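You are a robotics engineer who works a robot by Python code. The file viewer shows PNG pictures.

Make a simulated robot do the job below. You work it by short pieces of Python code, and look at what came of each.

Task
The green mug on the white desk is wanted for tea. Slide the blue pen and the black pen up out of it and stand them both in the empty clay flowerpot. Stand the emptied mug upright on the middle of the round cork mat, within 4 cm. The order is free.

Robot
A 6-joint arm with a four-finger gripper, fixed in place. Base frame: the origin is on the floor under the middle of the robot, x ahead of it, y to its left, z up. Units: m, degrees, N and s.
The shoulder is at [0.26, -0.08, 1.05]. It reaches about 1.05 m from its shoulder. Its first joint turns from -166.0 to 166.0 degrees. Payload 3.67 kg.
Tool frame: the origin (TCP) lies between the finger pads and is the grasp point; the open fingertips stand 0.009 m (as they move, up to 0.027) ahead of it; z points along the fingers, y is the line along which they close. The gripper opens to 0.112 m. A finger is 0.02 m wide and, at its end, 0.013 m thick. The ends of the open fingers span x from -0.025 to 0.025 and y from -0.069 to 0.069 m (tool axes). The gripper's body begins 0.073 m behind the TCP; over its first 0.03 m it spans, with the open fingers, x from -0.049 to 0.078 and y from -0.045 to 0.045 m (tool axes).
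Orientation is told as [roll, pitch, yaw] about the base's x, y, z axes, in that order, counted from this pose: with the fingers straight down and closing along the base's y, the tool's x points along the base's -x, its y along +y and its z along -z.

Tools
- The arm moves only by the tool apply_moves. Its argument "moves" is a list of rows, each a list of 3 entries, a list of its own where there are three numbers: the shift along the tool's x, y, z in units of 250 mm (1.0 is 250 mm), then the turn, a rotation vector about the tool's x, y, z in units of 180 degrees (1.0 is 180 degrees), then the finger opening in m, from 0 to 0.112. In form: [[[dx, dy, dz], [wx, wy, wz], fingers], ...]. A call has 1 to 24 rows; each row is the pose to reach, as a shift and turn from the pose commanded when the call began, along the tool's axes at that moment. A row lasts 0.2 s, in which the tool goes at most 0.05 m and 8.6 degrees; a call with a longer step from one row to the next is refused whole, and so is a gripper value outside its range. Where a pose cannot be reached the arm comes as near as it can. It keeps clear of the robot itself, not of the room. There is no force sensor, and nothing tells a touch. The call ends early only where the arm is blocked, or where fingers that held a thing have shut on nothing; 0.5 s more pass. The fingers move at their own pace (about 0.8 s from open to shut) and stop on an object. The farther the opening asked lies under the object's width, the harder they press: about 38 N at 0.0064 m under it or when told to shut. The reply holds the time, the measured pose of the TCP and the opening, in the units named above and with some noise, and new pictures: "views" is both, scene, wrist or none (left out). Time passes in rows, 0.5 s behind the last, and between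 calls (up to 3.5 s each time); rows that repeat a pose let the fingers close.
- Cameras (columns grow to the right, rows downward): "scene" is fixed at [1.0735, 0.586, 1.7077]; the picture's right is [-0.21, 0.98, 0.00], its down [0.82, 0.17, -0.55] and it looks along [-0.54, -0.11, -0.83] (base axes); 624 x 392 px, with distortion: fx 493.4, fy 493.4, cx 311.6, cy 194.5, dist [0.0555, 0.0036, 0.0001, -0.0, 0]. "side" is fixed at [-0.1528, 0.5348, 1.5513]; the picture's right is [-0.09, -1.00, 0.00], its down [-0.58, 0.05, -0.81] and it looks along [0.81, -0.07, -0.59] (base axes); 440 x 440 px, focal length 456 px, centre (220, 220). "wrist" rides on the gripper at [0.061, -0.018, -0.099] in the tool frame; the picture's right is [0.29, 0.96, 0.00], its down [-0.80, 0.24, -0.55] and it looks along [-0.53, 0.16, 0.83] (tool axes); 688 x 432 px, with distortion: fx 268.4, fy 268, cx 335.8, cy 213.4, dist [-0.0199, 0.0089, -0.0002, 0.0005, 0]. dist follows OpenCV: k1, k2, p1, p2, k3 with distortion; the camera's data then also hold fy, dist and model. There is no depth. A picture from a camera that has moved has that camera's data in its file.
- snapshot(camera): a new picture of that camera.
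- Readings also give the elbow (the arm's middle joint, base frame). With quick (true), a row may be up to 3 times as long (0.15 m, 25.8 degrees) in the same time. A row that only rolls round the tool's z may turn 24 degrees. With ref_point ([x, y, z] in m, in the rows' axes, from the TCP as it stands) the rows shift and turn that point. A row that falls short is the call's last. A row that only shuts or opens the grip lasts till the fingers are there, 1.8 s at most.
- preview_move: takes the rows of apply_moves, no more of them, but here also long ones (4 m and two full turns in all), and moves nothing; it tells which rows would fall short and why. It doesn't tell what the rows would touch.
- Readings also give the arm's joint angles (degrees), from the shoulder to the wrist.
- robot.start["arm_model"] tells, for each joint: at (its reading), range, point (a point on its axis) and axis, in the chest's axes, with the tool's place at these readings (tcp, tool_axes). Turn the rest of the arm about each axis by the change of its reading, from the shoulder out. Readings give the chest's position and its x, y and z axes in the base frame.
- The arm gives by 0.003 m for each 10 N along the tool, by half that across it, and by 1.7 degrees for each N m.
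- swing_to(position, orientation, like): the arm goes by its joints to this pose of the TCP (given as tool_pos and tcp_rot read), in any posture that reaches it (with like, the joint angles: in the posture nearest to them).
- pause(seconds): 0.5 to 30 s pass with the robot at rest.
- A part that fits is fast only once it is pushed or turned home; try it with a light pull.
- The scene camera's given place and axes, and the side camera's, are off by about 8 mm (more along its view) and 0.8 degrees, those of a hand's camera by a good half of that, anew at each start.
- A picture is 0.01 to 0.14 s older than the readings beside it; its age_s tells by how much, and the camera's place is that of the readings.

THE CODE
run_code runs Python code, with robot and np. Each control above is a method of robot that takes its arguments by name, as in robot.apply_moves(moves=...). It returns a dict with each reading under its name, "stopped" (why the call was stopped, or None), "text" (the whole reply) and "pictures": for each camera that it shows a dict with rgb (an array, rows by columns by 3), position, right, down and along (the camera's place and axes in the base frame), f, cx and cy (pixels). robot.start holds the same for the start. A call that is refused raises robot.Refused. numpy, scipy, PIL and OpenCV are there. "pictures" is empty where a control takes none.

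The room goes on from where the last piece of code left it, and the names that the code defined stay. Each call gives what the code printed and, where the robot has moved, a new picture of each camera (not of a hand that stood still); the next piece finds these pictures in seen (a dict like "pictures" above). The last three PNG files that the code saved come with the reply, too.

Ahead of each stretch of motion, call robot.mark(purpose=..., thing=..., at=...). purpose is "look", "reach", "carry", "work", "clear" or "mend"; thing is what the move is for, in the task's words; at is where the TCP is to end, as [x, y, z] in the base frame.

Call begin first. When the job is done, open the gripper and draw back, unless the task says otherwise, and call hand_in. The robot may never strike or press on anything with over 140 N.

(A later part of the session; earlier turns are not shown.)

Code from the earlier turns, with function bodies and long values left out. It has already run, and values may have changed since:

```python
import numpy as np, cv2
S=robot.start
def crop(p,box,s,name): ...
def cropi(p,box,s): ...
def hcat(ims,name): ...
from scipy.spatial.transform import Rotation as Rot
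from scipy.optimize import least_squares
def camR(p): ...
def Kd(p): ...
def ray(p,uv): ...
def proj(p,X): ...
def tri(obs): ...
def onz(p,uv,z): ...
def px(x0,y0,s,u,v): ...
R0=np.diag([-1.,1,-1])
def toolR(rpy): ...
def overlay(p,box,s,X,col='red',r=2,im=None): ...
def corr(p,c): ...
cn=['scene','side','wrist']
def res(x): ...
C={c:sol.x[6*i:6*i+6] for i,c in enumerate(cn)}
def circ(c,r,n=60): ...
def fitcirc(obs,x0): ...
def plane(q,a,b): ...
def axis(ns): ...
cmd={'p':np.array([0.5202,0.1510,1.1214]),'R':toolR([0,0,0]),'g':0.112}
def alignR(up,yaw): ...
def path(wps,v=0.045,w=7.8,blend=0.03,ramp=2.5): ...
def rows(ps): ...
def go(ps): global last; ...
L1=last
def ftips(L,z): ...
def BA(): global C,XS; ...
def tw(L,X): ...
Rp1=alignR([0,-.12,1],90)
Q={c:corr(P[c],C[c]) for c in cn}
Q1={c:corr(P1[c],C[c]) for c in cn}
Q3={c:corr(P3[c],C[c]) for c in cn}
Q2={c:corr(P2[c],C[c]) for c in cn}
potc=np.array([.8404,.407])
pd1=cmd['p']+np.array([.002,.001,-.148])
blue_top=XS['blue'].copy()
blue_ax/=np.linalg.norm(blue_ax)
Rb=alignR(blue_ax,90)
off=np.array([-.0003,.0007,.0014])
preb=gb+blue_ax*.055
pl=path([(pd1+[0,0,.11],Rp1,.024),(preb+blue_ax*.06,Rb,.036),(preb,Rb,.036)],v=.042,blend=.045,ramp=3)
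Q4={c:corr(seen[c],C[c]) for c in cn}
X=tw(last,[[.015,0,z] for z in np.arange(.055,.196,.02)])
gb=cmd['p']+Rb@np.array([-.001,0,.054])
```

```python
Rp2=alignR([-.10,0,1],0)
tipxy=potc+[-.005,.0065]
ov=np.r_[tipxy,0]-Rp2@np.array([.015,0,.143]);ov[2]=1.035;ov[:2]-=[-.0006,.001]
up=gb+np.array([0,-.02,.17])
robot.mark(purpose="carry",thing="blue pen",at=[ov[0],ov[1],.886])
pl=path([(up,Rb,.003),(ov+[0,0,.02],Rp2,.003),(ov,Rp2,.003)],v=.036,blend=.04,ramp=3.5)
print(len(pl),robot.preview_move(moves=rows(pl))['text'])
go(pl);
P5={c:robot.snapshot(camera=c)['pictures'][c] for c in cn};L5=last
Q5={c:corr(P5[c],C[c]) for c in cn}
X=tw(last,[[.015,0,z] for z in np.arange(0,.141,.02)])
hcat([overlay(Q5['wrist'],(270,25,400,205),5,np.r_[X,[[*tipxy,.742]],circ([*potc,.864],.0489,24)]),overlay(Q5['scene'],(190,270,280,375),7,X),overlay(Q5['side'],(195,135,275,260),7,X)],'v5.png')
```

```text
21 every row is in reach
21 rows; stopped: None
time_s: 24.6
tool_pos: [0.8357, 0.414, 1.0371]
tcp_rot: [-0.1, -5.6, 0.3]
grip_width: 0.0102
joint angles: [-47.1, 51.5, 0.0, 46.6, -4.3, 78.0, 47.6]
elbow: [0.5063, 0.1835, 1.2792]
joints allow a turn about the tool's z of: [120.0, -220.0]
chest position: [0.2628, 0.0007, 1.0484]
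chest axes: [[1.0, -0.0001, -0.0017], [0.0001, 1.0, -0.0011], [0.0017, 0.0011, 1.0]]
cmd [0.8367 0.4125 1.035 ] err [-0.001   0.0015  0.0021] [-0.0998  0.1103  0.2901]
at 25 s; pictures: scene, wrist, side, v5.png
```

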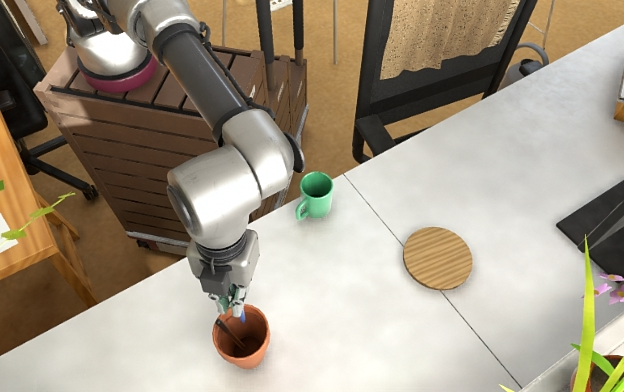

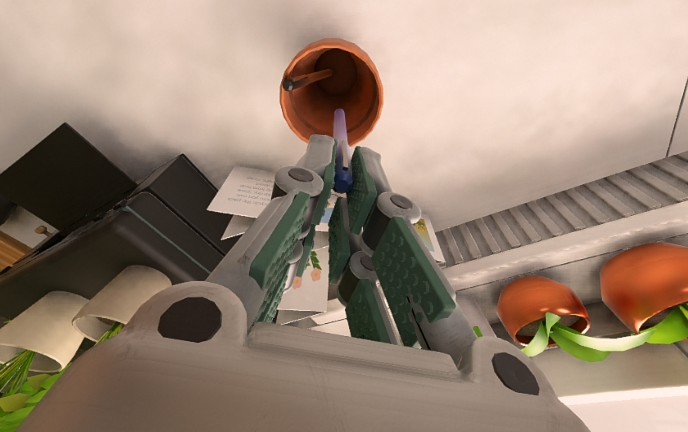

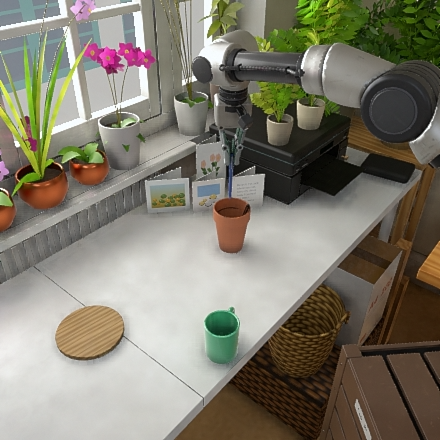

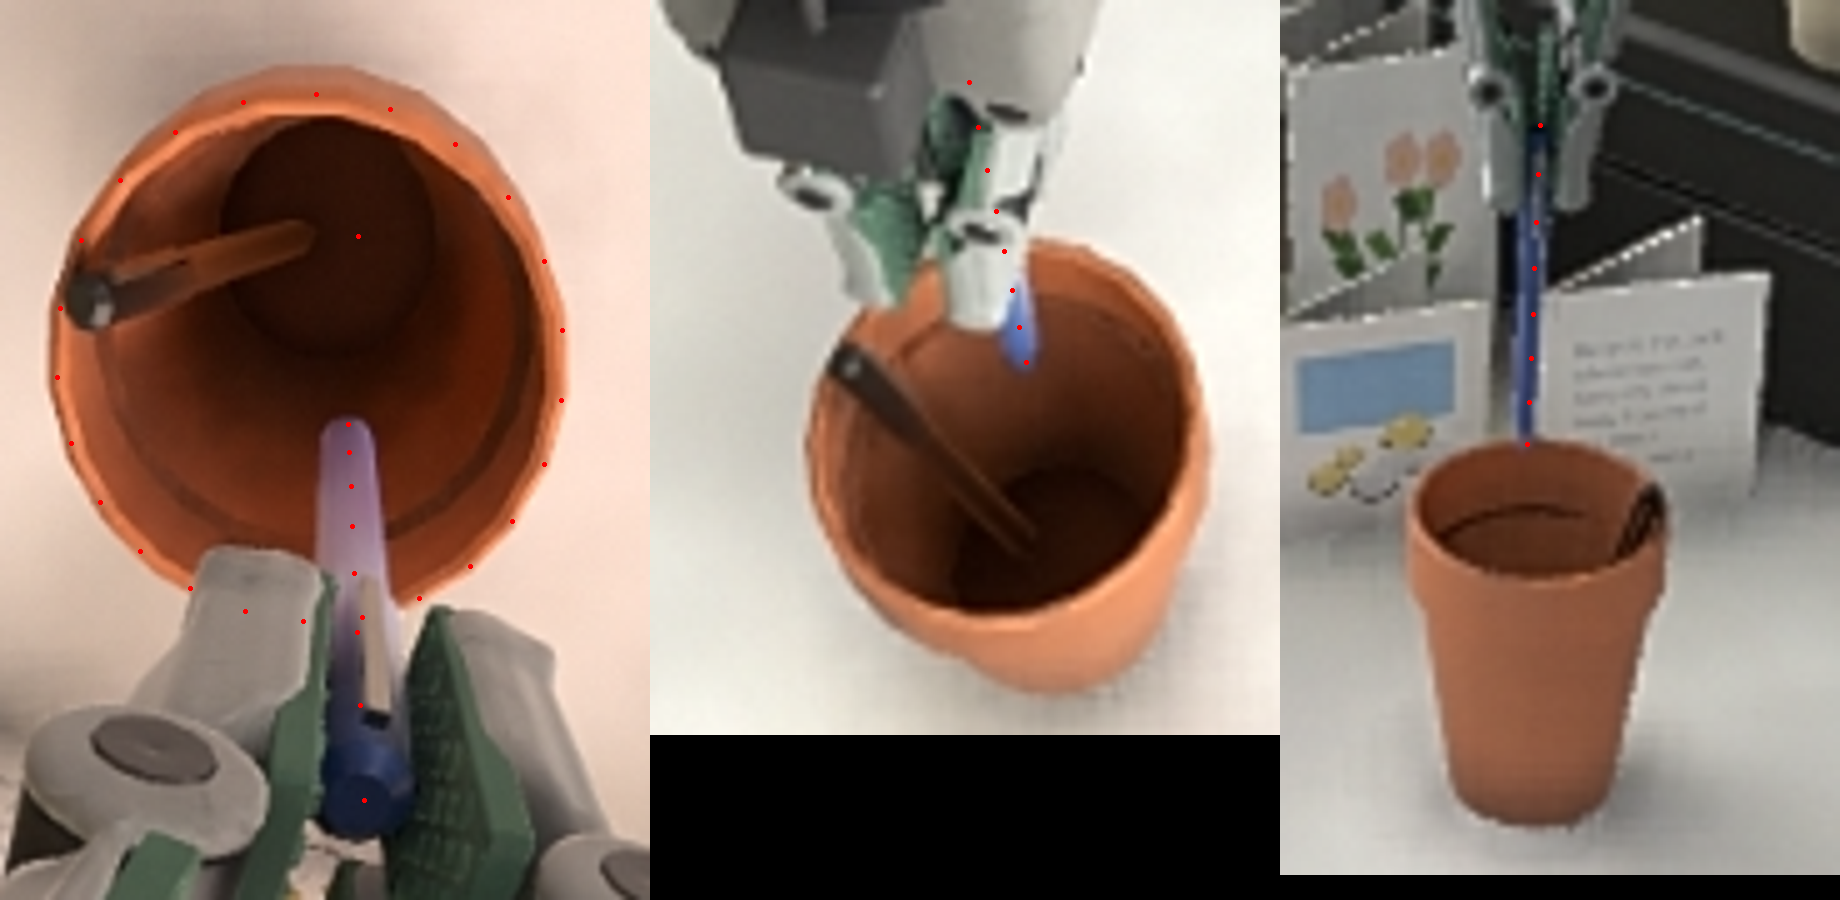

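```python
pd2=cmd['p']+np.array([.001,-.0015,-.150])
robot.mark(purpose="carry",thing="blue pen",at=pd2.tolist())
go(path([(pd2,Rp2,.003)],v=.028,ramp=3));
robot.mark(purpose="clear",thing="blue pen",at=pd2.tolist())
if last['stopped'] is None: go([(pd2,Rp2,.022)])
```

```text
9 rows; stopped: None
time_s: 26.9
tool_pos: [0.8361, 0.4117, 0.8865]
tcp_rot: [-0.1, -5.6, -0.1]
grip_width: 0.0102
joint angles: [-47.0, 56.9, 0.0, 59.1, -4.8, 60.3, 49.4]
elbow: [0.5155, 0.1927, 1.25]
joints allow a turn about the tool's z of: [120.0, -220.0]
chest position: [0.2628, 0.0008, 1.0484]
chest axes: [[1.0, 0.0, -0.0017], [0.0, 1.0, -0.0011], [0.0017, 0.0011, 1.0]]
cmd [0.8377 0.411  0.885 ] err [-0.0016  0.0007  0.0015] [-0.0994  0.1107 -0.1099]
1 rows; stopped: None
time_s: 27.6
tool_pos: [0.8356, 0.4119, 0.8862]
tcp_rot: [-0.2, -5.5, -0.1]
grip_width: 0.0219
joint angles: [-47.1, 57.0, 0.0, 59.0, -4.8, 60.3, 49.5]
elbow: [0.5155, 0.1927, 1.25]
joints allow a turn about the tool's z of: [120.0, -220.0]
chest position: [0.2629, 0.0008, 1.0484]
chest axes: [[1.0, 0.0, -0.0017], [0.0, 1.0, -0.0012], [0.0017, 0.0012, 1.0]]
cmd [0.8377 0.411  0.885 ] err [-0.0021  0.0009  0.0012] [-0.1989  0.2108 -0.1195]
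at 28 s; pictures: scene, wrist, side
```

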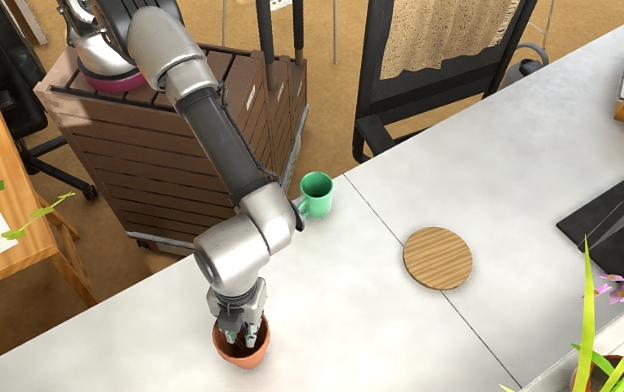

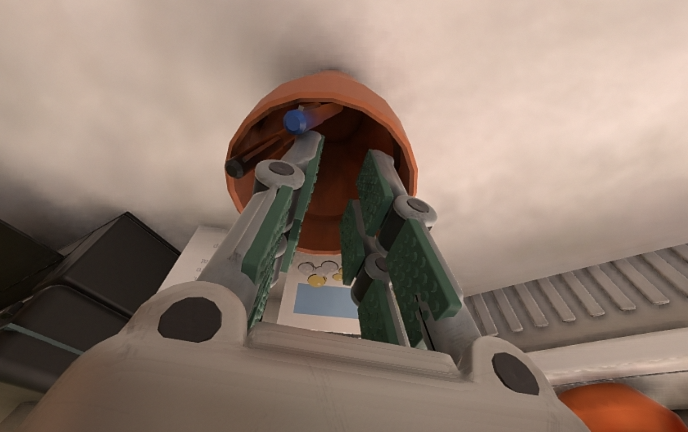

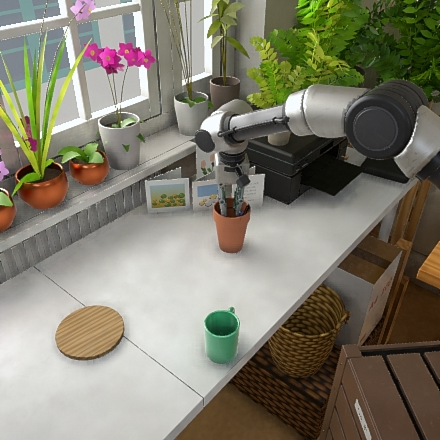

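```python
mugr=fitcirc([(Q['scene'],[px(280,145,10,*a) for a in[(198,410),(370,260),(538,390),(370,540),(250,305),(495,495),(240,500)]]),
(Q['side'],[px(185,285,10,*a) for a in[(188,385),(370,243),(553,385),(370,527),(240,287),(240,483),(500,483)]]),
(Q['wrist'],[px(470,80,7,*a) for a in[(335,430),(600,188),(708,290),(450,533),(600,462),(430,258),(680,380)]]),
(Q4['wrist'],[px(255,55,5,*a) for a in[(370,261),(594,465),(390,657),(225,305),(530,320),(540,595),(250,615)]]),
(Q1['wrist'],[px(230,0,4,*a) for a in[(136,350),(514,370),(325,571),(190,200),(450,215),(480,485)]]),
(Q3['wrist'],[px(500,140,6,a[0]-780,a[1]) for a in[(1003,490),(1120,556),(1260,320),(1100,368),(1280,485)]])],[.478,.463,.826,.037])
matr=fitcirc([(Q['scene'],[px(398,218,7,*a) for a in[(41,240),(250,61),(522,310),(320,499),(440,140),(120,410),(100,115)]]),
(Q['side'],[px(50,290,7,a[0]-560,a[1]) for a in[(596,330),(890,106),(1076,250),(790,472),(700,160),(990,410)]]),
(Q['wrist'],[px(560,150,7,a[0]-1120,a[1]) for a in[(1183,410),(1620,86),(1771,200),(1330,526),(1620,410),(1350,180)]])],[.55,.75,.744,.075])
print(mugr,matr)
h=tri([(Q['scene'],px(280,145,10,178,660)),(Q['side'],px(185,285,10,468,235)),(Q['wrist'],px(470,80,7,180,542))])[0];d=h-mugr[0][:3];print(d,np.degrees(np.arctan2(d[1],d[0])))
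print('chair arm/back joint',tri([(Q1['wrist'],(567,222)),(Q2['wrist'],(607,247)),(Q4['wrist'],(540,190))]))
def tiltR(phi,th): return Rot.from_euler('yz',[-th,phi],degrees=True).as_matrix()@R0
mc=mugr[0][:3];tc=matr[0][:3]
for th in(30,35,40):
  for ph in(40,55,70):
    Rm=tiltR(8,th);Rm2=tiltR(ph,th);g=mc-[0,0,.03];e=np.r_[tc[:2],g[2]+.008]
    print(th,ph,robot.preview_move(moves=rows([(pd2+[0,0,.1],Rp2,.02),(g-Rm[:,2]*.14,Rm,.112),(g,Rm,.112),(g+[0,0,.07],Rm,.07),(e+[.005,.015,.06],Rm2,.07),(e+[.005,.015,0],Rm2,.07),(e-Rm2[:,2]*.16,Rm2,.11)]))['text'])
mt=[np.r_[circ(tc,matr[0][3],40),circ(tc-[0,0,.008],matr[0][3],40)]][0]
hcat([overlay(Q['side'],(50,290,130,370),9,mt),overlay(Q['wrist'],(560,150,660,230),9,mt)],'m6.png')
```

```text
(array([0.4802, 0.4673, 0.8237, 0.037 ]), np.float64(0.6360543216064404)) (array([0.5558, 0.7565, 0.7422, 0.075 ]), np.float64(0.521730490988276))
[ 0.0608 -0.029  -0.0244] -25.520158657617273
chair arm/back joint (array([0.0872, 0.5375, 0.6381]), [0.0023, 0.0024, 0.0012])
30 40 every row is in reach
30 55 every row is in reach
30 70 every row is in reach
35 40 every row is in reach
35 55 every row is in reach
35 70 every row is in reach
40 40 every row is in reach
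40 55 every row is in reach
40 70 would fall short: row 7 (row 7: the arm can't take that pose from this posture; short by 0.063 m and 1.0 degrees; no clear posture reaches the last pose from here; it does with the tool turned by [-4.0, -11.0, -10.0] degrees about the base axes)
at 28 s; pictures: scene, wrist, side, m6.png
```

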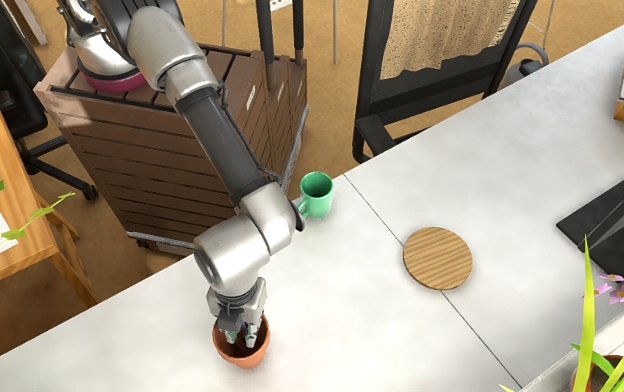

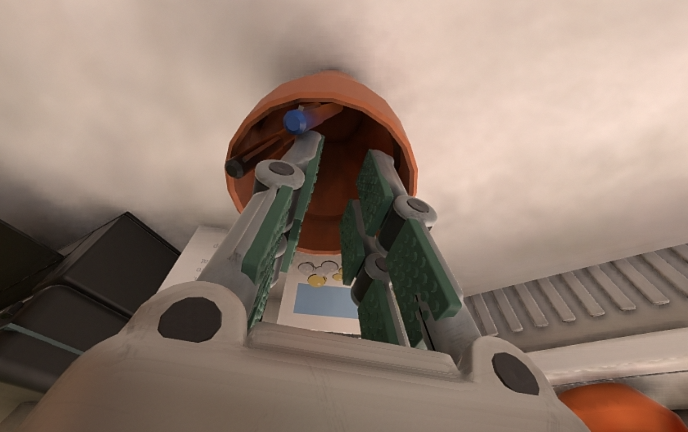

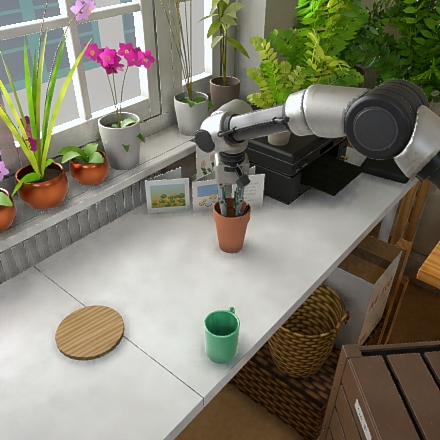

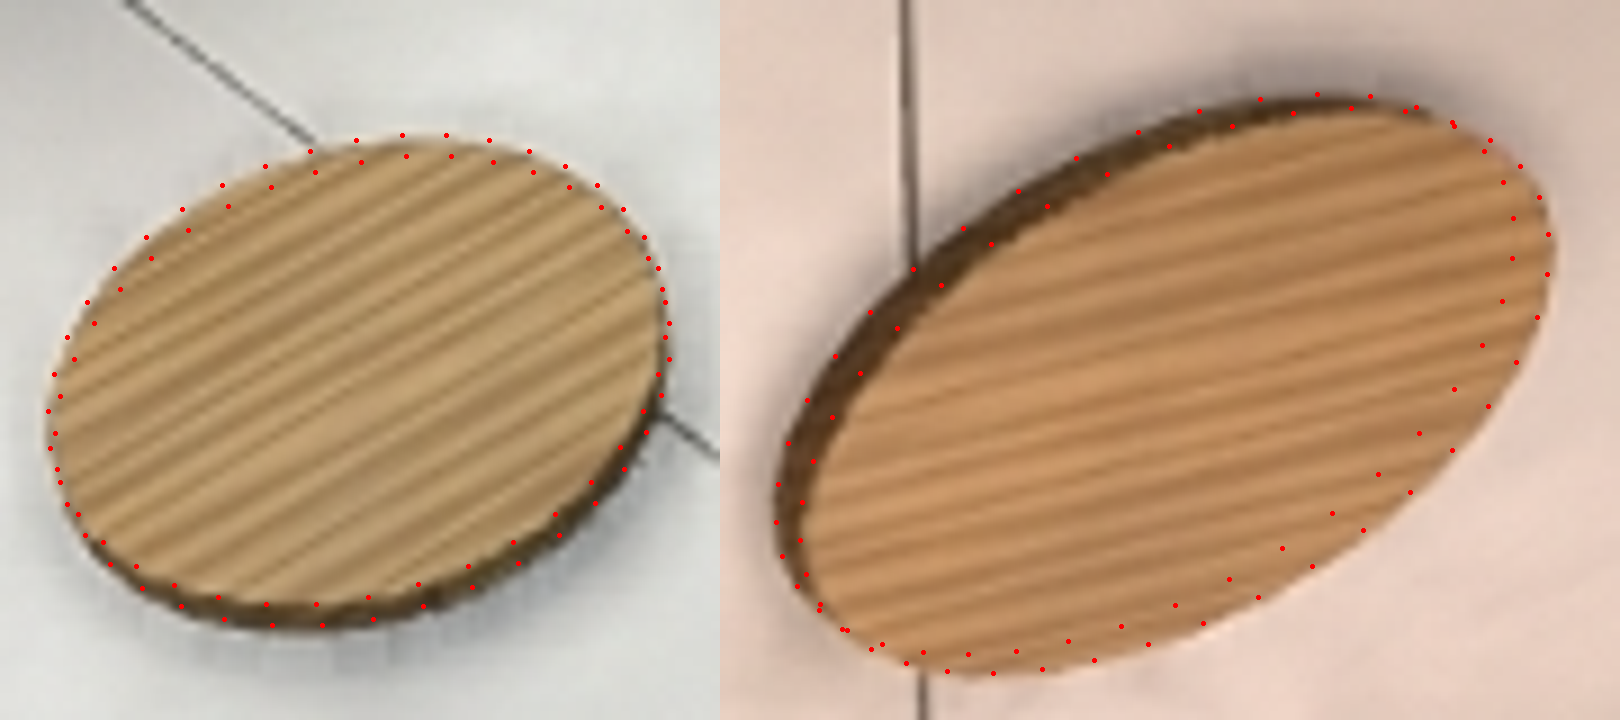

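```python
AM=S['arm_model']
def fk(q):
    R=np.eye(3);t=np.zeros(3)
    for i in range(7):
        a=np.array(AM['axis'][i])
        if not a.any():continue
        r=Rot.from_rotvec(a*np.radians(q[i]-AM['at'][i])).as_matrix();p=np.array(AM['point'][i])
        t=t+R@(p-r@p);R=R@r
    return R@np.array(AM['tcp'])+t+np.array(S['chest position']),R@np.array(AM['tool_axes']).T
def ik(p,R,q):
    def f(x):
        a,b=fk(x);return np.r_[a-p,.3*Rot.from_matrix(b@R.T).as_rotvec(),x[2]*.01]
    return least_squares(f,q).x
Rm=tiltR(3,33);Rm2=tiltR(40,33)
gm=mc-[0,0,.033]-Rm[:,2]*.004-np.array([-.001,.0007,.0015])
em=np.r_[tc[:2],mc[2]-.033+.0095]-Rm2[:,2]*.004-np.array([-.001,.0007,.0015])
q=np.array(last['joint angles'])
for p,R in[(pd2+[0,0,.1],Rp2),(gm-Rm[:,2]*.08+[0,0,.08],Rm),(gm-Rm[:,2]*.08,Rm),(gm,Rm),(gm+[0,0,.06],Rm),((gm+em)/2+[0,0,.06],tiltR(21,33)),(em+[0,0,.05],Rm2),(em,Rm2),(em-Rm2[:,2]*.08,Rm2),(em-Rm2[:,2]*.10+[0,0,.08],Rm2)]:
    q=ik(p,R,q);print(p,np.round(q))
```

```text
[0.8377 0.411  0.985 ] [-47.  53.  -0.  52.  -4.  71.  48.]
[0.4355 0.4642 0.9397] [-90.  30.   0. 115. -50.  45. 127.]
[0.4355 0.4642 0.8597] [-89.  38.   0. 118. -60.  39. 139.]
[0.479  0.4665 0.7926] [-83.  46.  -0. 116. -73.  34. 148.]
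[0.479  0.4665 0.8526] [-84.  39.  -0. 116. -64.  37. 137.]
[0.517  0.6104 0.8573] [-81.  50.   0.  92. -57.  34. 108.]
[0.5551 0.7544 0.8521] [-80.  69.   0.  51. -33.  39.  62.]
[0.5551 0.7544 0.8021] [-80.  73.   0.  51. -36.  36.  65.]
[0.5217 0.7264 0.8692] [-81.  60.   0.  66. -40.  34.  71.]
[0.5134 0.7194 0.9659] [-82.  53.  -0.  65. -34.  41.  64.]
at 28 s; pictures: none, as the robot has not moved
```

```python
prem=gm+[-.012,0,.08]
robot.mark(purpose="reach",thing="green mug",at=gm.tolist())
pl=path([(pd2+[0,0,.115],Rp2,.022),(gm+[-.018,0,.16],Rm,.112),(prem,Rm,.112)],v=.042,blend=.045,ramp=3)
print(len(pl),robot.preview_move(moves=rows(pl))['text'])
go(pl);
P6={c:robot.snapshot(camera=c)['pictures'][c] for c in cn};L6=last
Q6={c:corr(P6[c],C[c]) for c in cn}
overlay(Q6['wrist'],(150,60,550,360),3,circ(mc,.037,36)).save('v6.png')
```

```text
17 every row is in reach
17 rows; stopped: None
time_s: 31.4
tool_pos: [0.4655, 0.4676, 0.8744]
tcp_rot: [-0.1, -32.8, 3.0]
grip_width: 0.1113
joint angles: [-85.6, 36.7, 0.0, 116.7, -60.1, 38.5, 134.7]
elbow: [0.2824, 0.2011, 1.3641]
joints allow a turn about the tool's z of: [30.0, -300.0]
chest position: [0.2614, 0.0012, 1.0492]
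chest axes: [[1.0, 0.0001, -0.0011], [-0.0001, 1.0, -0.0012], [0.0011, 0.0012, 1.0]]
cmd [0.467  0.4665 0.8726] err [-0.0015  0.0011  0.0018] [-0.0943  0.1953 -0.0543]
at 31 s; pictures: scene, wrist, side, v6.png
```

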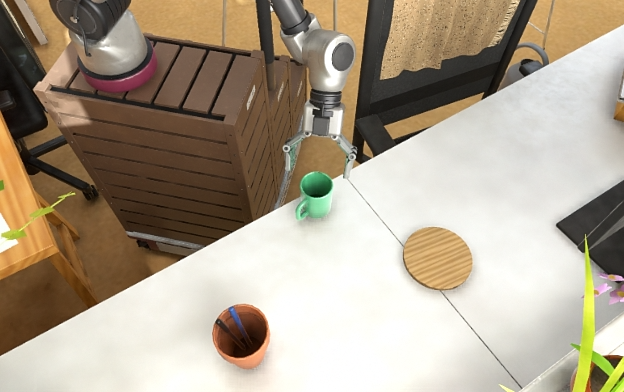

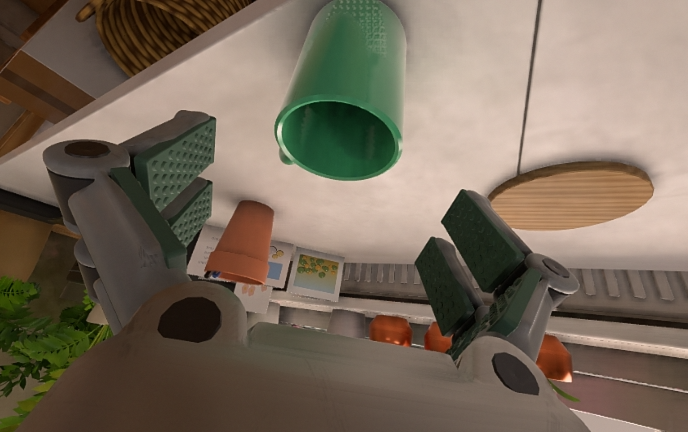

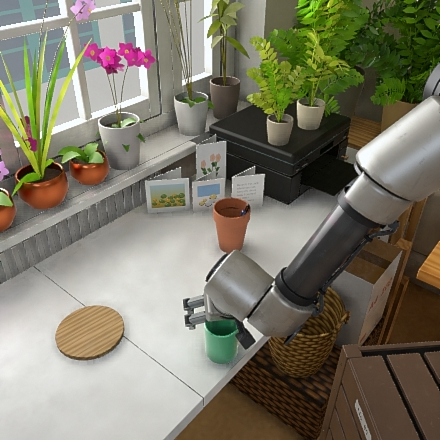

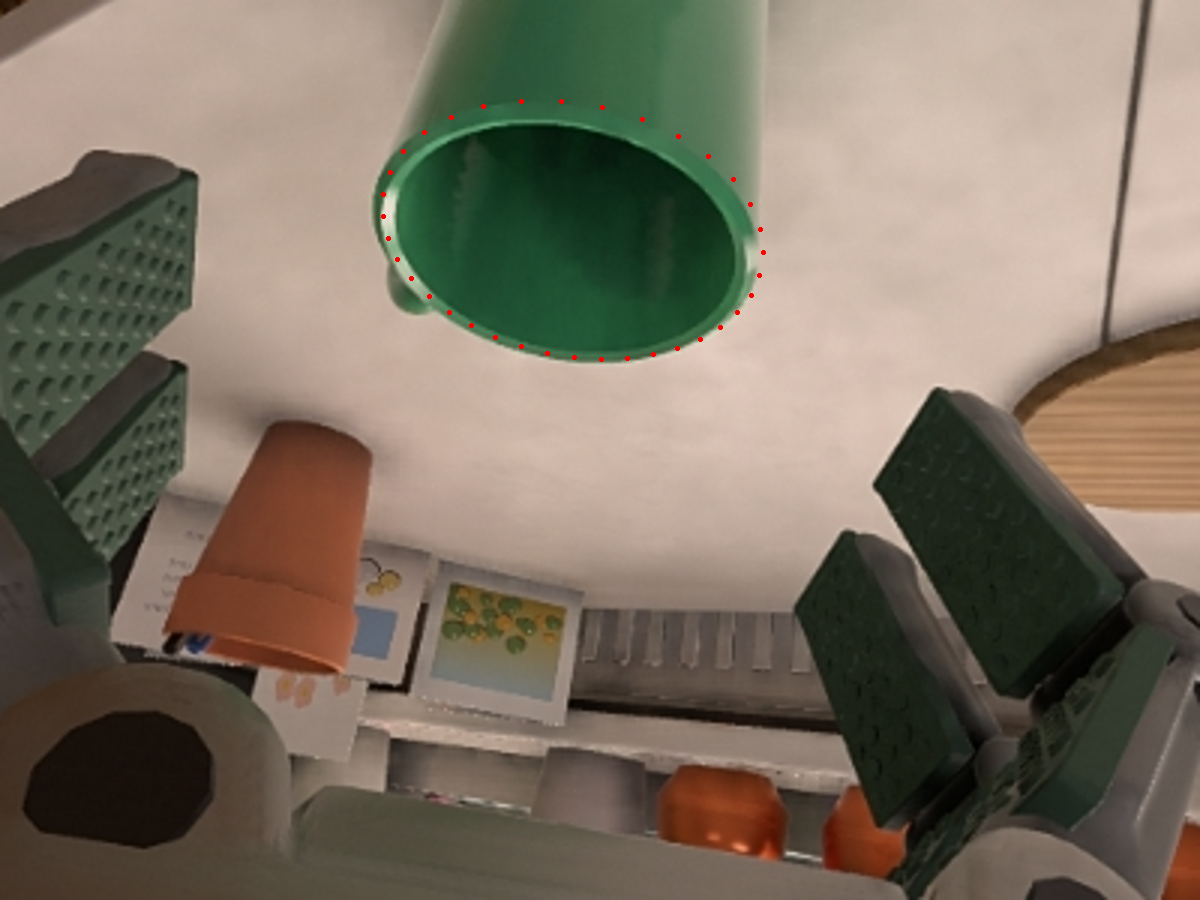

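```python
def intool(q,L,uv,x):
    o,v=ray(q,uv);R=toolR(L['tcp_rot']);o=R.T@(o-L['tool_pos']);v=R.T@v;return o+v*(x-o[0])/v[0]
for n,uv,x in[('tipL',(431,235),.025),('rearL',(291,321),.025),('proxL front',(254,337),.025),('proxL rear',(370,497),.025),('knuckleL',(169,298),.027),('baseL',(380,640),.029),('tipR',(925,379),.025),('rearR',(1040,518),.025),('knuckleR',(1114,537),.027),('baseR',(1032,747),.029),('proxR front',(1066,542),.025),('proxR rear',(985,660),.025)]:
    print(n,intool(Q['wrist'],S,px(0,0,2,*uv),x))
print()
for n,uv,x in[('tipR',(642,626),.025),('rearR',(745,812),.025),('proxR',(820,900),.025),('tipL',(279,525),.025),('rearL',(213,655),.025),('proxL',(120,712),.025),('knL',(60,635),.027)]:
    print(n,intool(Q1['wrist'],L1,px(230,0,4,*uv),x))
hcat([cropi(P6['wrist'],(30,100,260,350),4),cropi(P6['wrist'],(400,170,600,420),4)],'f6.png')
```

```text
tipL [ 0.025  -0.0563  0.0069]
rearL [ 0.025  -0.0576 -0.0377]
proxL front [ 0.025  -0.0587 -0.0433]
proxL rear [ 0.025  -0.0356 -0.0647]
knuckleL [ 0.027  -0.0681 -0.0427]
baseL [ 0.029  -0.0277 -0.0808]
tipR [0.025  0.0545 0.0059]
rearR [ 0.025   0.0552 -0.0398]
knuckleR [ 0.027   0.0652 -0.0431]
baseR [ 0.029   0.0239 -0.0806]
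proxR front [ 0.025   0.0567 -0.0446]
proxR rear [ 0.025   0.0284 -0.0695]

tipR [0.025  0.025  0.0289]
rearR [ 0.025   0.0274 -0.0156]
proxR [ 0.025   0.031  -0.0282]
tipL [ 0.025  -0.0222  0.0263]
rearL [ 0.025  -0.0234 -0.0133]
proxL [ 0.025  -0.0282 -0.0275]
knL [ 0.027  -0.0346 -0.0215]
at 31 s; pictures: f6.png
```

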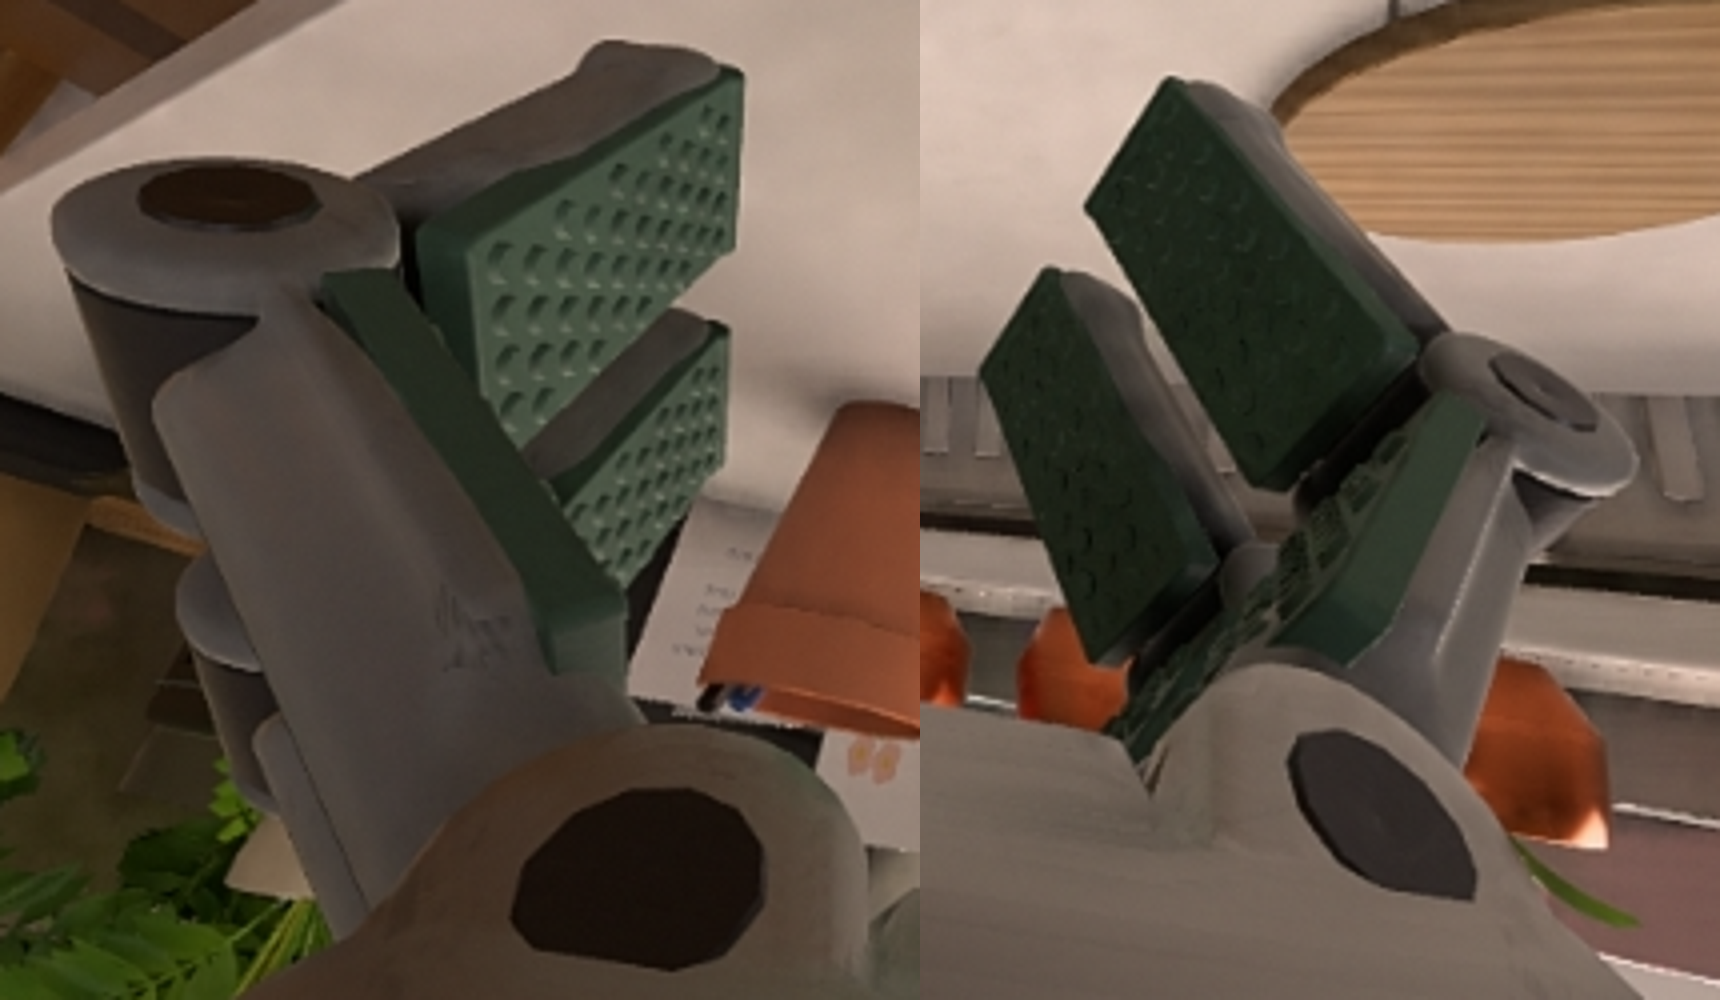

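```python
mc2=mc+[0,-.0012,0]
offm=np.array([-.0015,.001,.0018])
gm=mc2-[0,0,.031]-Rm[:,2]*.002-offm
robot.mark(purpose="reach",thing="green mug",at=gm.tolist())
go(path([(gm,Rm,.104)],v=.027,ramp=2)+[(gm,Rm,.067)]);
```

```text
7 rows; stopped: None
time_s: 33.8
tool_pos: [0.4778, 0.4647, 0.794]
tcp_rot: [0.0, -33.0, 3.1]
grip_width: 0.071
joint angles: [-82.7, 45.2, 0.0, 117.2, -73.5, 34.1, 147.9]
elbow: [0.303, 0.2445, 1.3178]
joints allow a turn about the tool's z of: [20.0, -320.0]
chest position: [0.2614, 0.0012, 1.0493]
chest axes: [[1.0, 0.0, -0.0011], [0.0, 1.0, -0.0013], [0.0011, 0.0013, 1.0]]
cmd [0.4806 0.465  0.7926] err [-0.0028 -0.0003  0.0014] [-0.   0.   0.1]
at 34 s; pictures: scene, wrist, side
```

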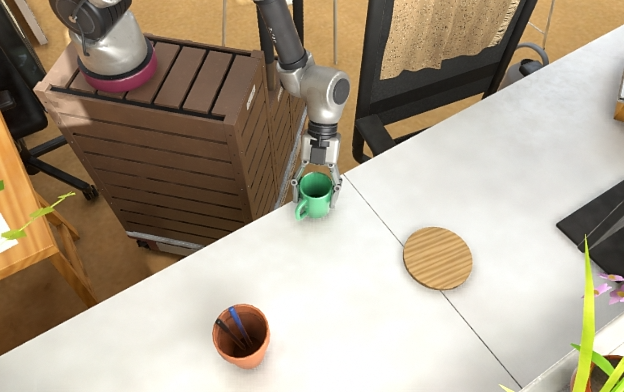

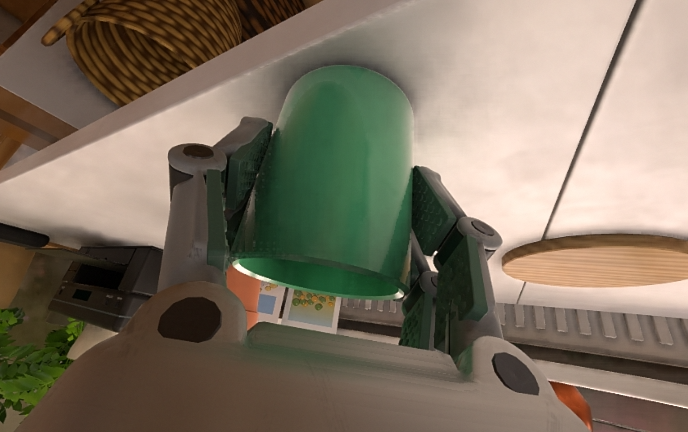

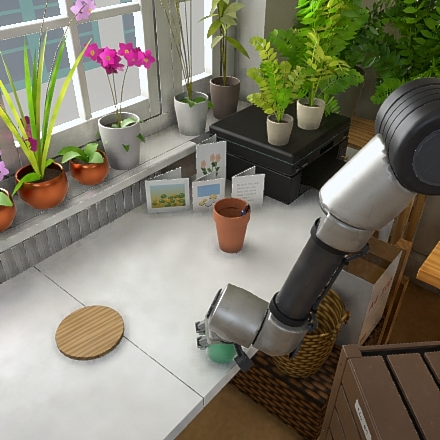

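```python
P7=dict(seen);L7=last
em=np.r_[tc[:2],gm[2]+.009]-np.r_[Rm2[:2,2]*.003,0]-[-.002,.0005,0]
robot.mark(purpose="carry",thing="green mug",at=em.tolist())
pl=path([(gm+[0,0,.075],Rm,.064),(em+[0,0,.07],Rm2,.064),(em+[0,0,.025],Rm2,.064)],v=.034,blend=.035,ramp=3.5)
pl=[(p,R,.064) for p,R,g in pl]
print(len(pl),robot.preview_move(moves=rows(pl))['text'])
go(pl);
P8={c:robot.snapshot(camera=c)['pictures'][c] for c in cn};L8=last
Q8={c:corr(P8[c],C[c]) for c in cn}
hcat([cropi(P7['wrist'],(150,0,550,360),2),overlay(Q8['wrist'],(150,0,550,360),2,circ(tc,.075,36))],'v8.png')
```

```text
16 every row is in reach
16 rows; stopped: None
time_s: 37.5
tool_pos: [0.5565, 0.7551, 0.8278]
tcp_rot: [0.3, -32.8, 39.6]
grip_width: 0.071
joint angles: [-79.5, 69.9, 0.0, 51.7, -34.9, 37.0, 64.1]
elbow: [0.3349, 0.3239, 1.1586]
joints allow a turn about the tool's z of: [110.0, -230.0]
chest position: [0.261, 0.002, 1.0495]
chest axes: [[1.0, 0.0, -0.0013], [0.0, 1.0, -0.002], [0.0013, 0.002, 1.0]]
cmd [0.5565 0.755  0.8266] err [-0.      0.0001  0.0012] [ 0.0655  0.3149 -0.237 ]
at 37 s; pictures: scene, wrist, side, v8.png
```

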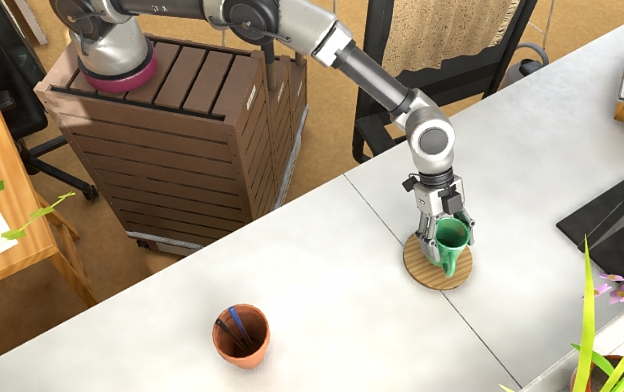

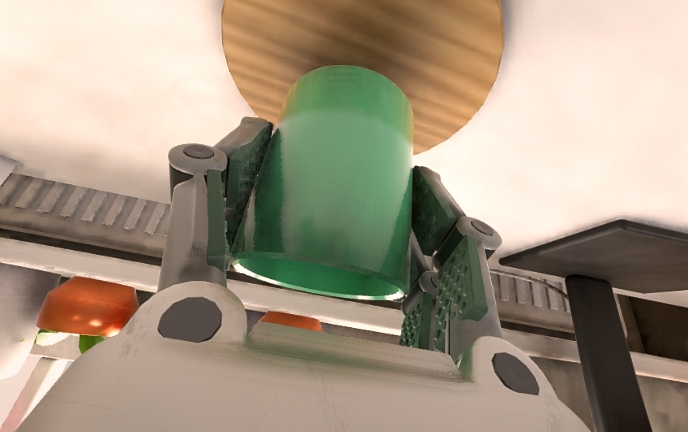

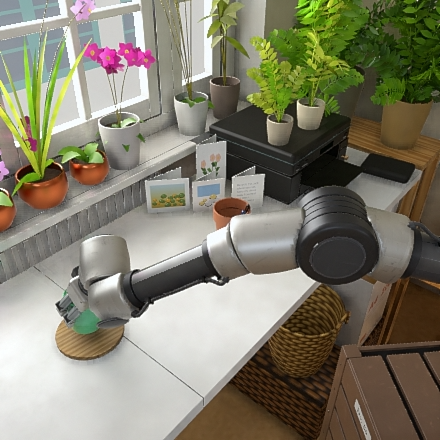

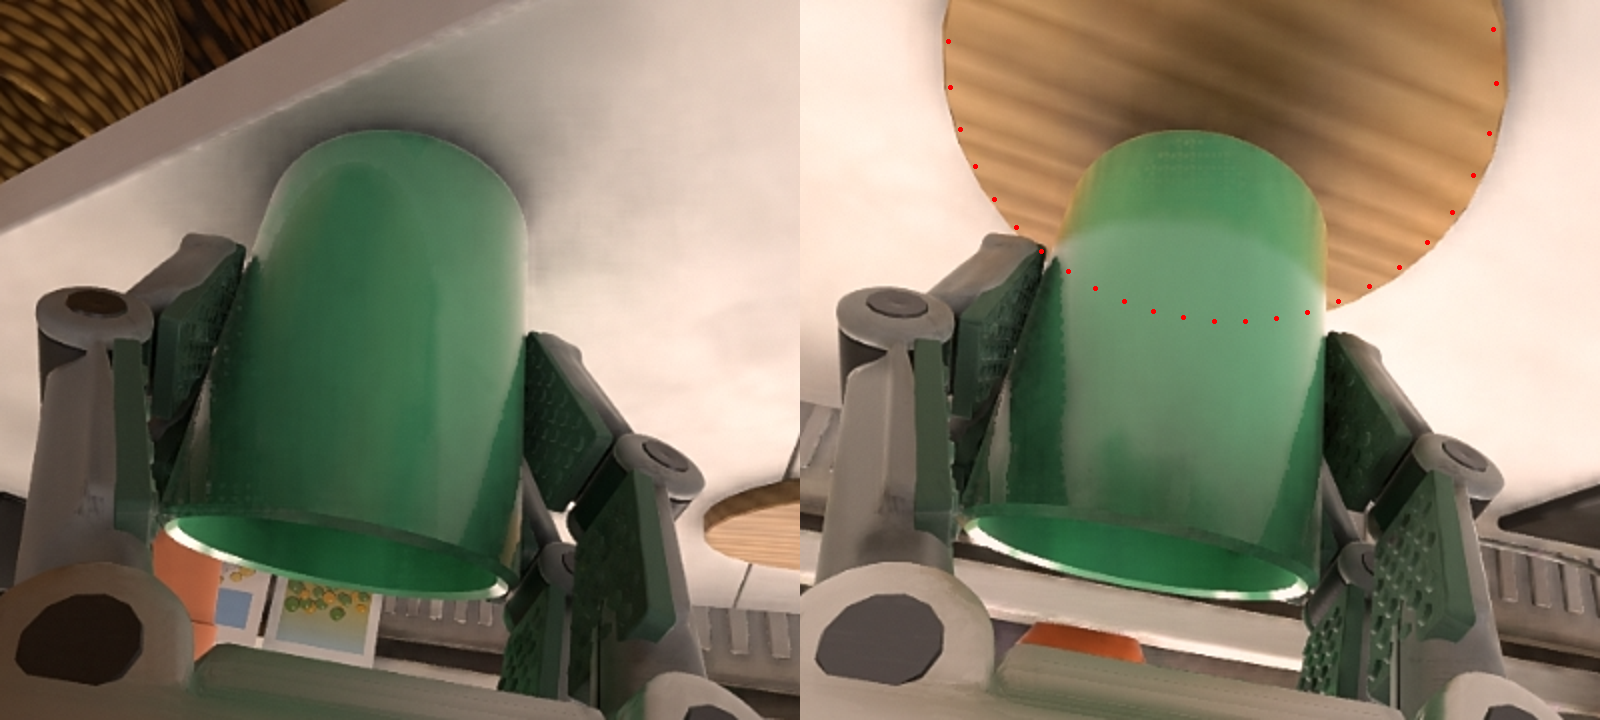

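```python
em2=em+[-.002,0,0]
robot.mark(purpose="carry",thing="green mug",at=em2.tolist())
go(path([(em2,Rm2,.064)],v=.012,ramp=2));
back=em2-Rm2[:,2]*.10+[0,0,.10]
robot.mark(purpose="clear",thing="green mug",at=back.tolist())
if last['stopped'] is None:
    cmd['g']=.108
    pl=[(em2,Rm2,.108)]+path([(em2-Rm2[:,2]*.04+[0,0,.04],Rm2,.108),(back,Rm2,.108)],v=.035,ramp=3)
    go(pl)
```

```text
5 rows; stopped: None
time_s: 38.7
tool_pos: [0.5542, 0.7558, 0.8054]
tcp_rot: [0.2, -33.0, 39.6]
grip_width: 0.071
joint angles: [-79.6, 71.7, 0.0, 51.5, -36.6, 35.8, 66.0]
elbow: [0.3328, 0.3287, 1.1452]
joints allow a turn about the tool's z of: [100.0, -230.0]
chest position: [0.2608, 0.0016, 1.0496]
chest axes: [[1.0, 0.0, -0.0011], [0.0, 1.0, -0.0016], [0.0011, 0.0016, 1.0]]
cmd [0.5545 0.755  0.8016] err [-0.0003  0.0008  0.0038] [ 0.1289  0.1074 -0.2911]
10 rows; stopped: None
time_s: 41.7
tool_pos: [0.5115, 0.7205, 0.9871]
tcp_rot: [0.1, -33.0, 39.7]
grip_width: 0.1085
joint angles: [-82.6, 51.8, 0.0, 64.0, -32.5, 43.5, 62.6]
elbow: [0.3068, 0.2739, 1.2794]
joints allow a turn about the tool's z of: [110.0, -230.0]
chest position: [0.2608, 0.0017, 1.0495]
chest axes: [[1.0, 0.0, -0.0012], [0.0, 1.0, -0.0017], [0.0012, 0.0017, 1.0]]
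cmd [0.5128 0.72   0.9855] err [-0.0013  0.0005  0.0016] [ 0.0644  0.0537 -0.2455]
at 42 s; pictures: scene, wrist, side
```

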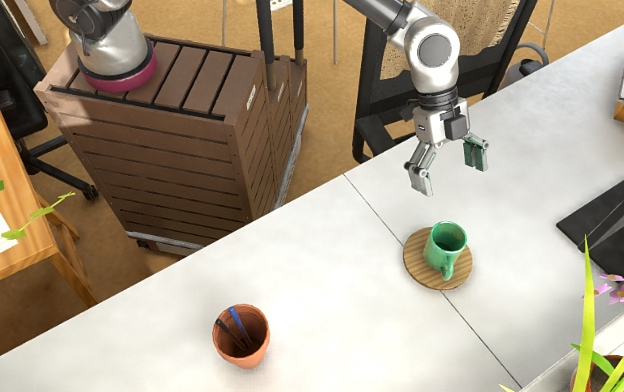

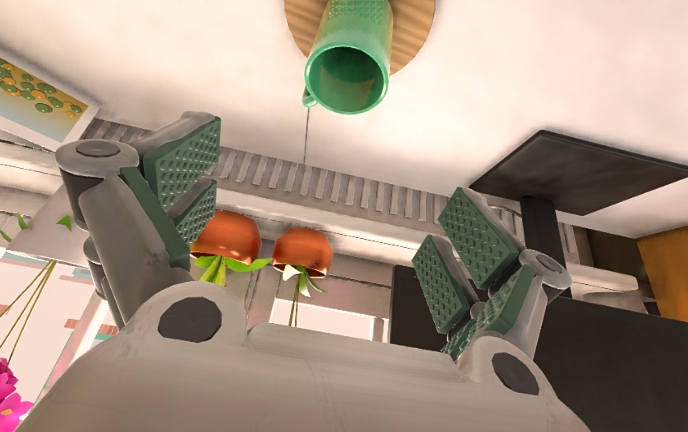

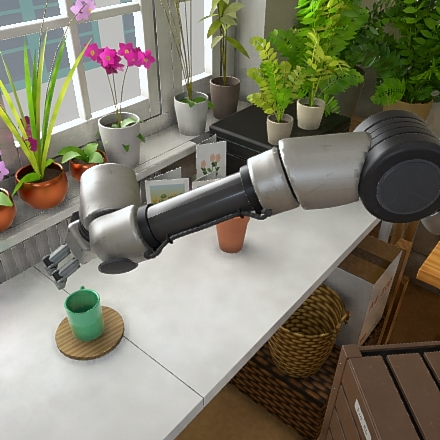

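```python
Q9={c:corr(seen[c],C[c]) for c in cn}
r=tri([(Q9['scene'],(448.5,237)),(Q9['side'],(81.5,300.5)),(Q9['wrist'],(346,78))]);print(r,r[0]-tc)
X=np.r_[circ(tc,.075,30),circ(tc,.036,20),circ(tc+[0,0,.091],.037,20)]
hcat([overlay(Q9['scene'],(398,212,478,297),7,X),overlay(Q9['side'],(48,278,130,363),7,X),cropi(Q9['scene'],(200,295,280,380),7)],'v9.png')
```

```text
(array([0.5557, 0.7592, 0.8306]), [0.0003, 0.0022, 0.0024]) [-0.0001  0.0026  0.0885]
at 42 s; pictures: v9.png
```

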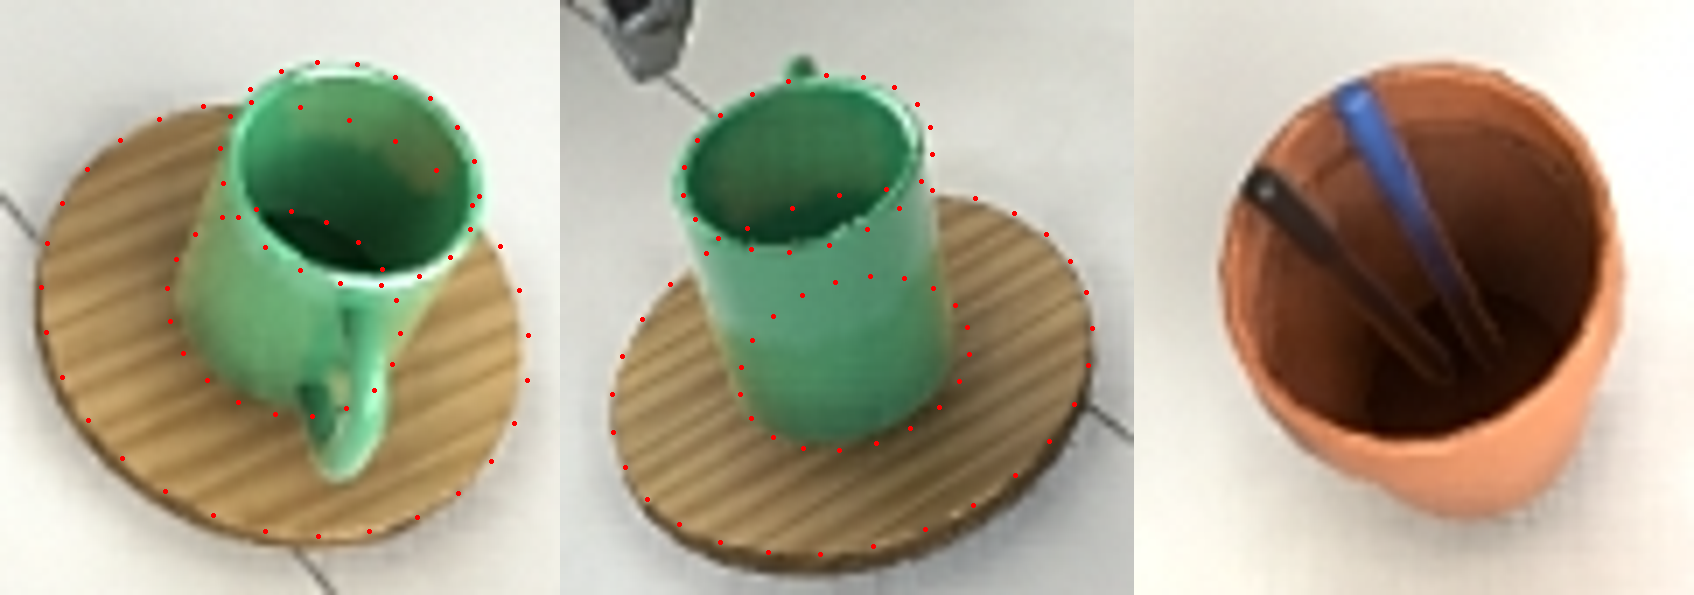

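Request:
hand_in()

```text
Handed in.
```

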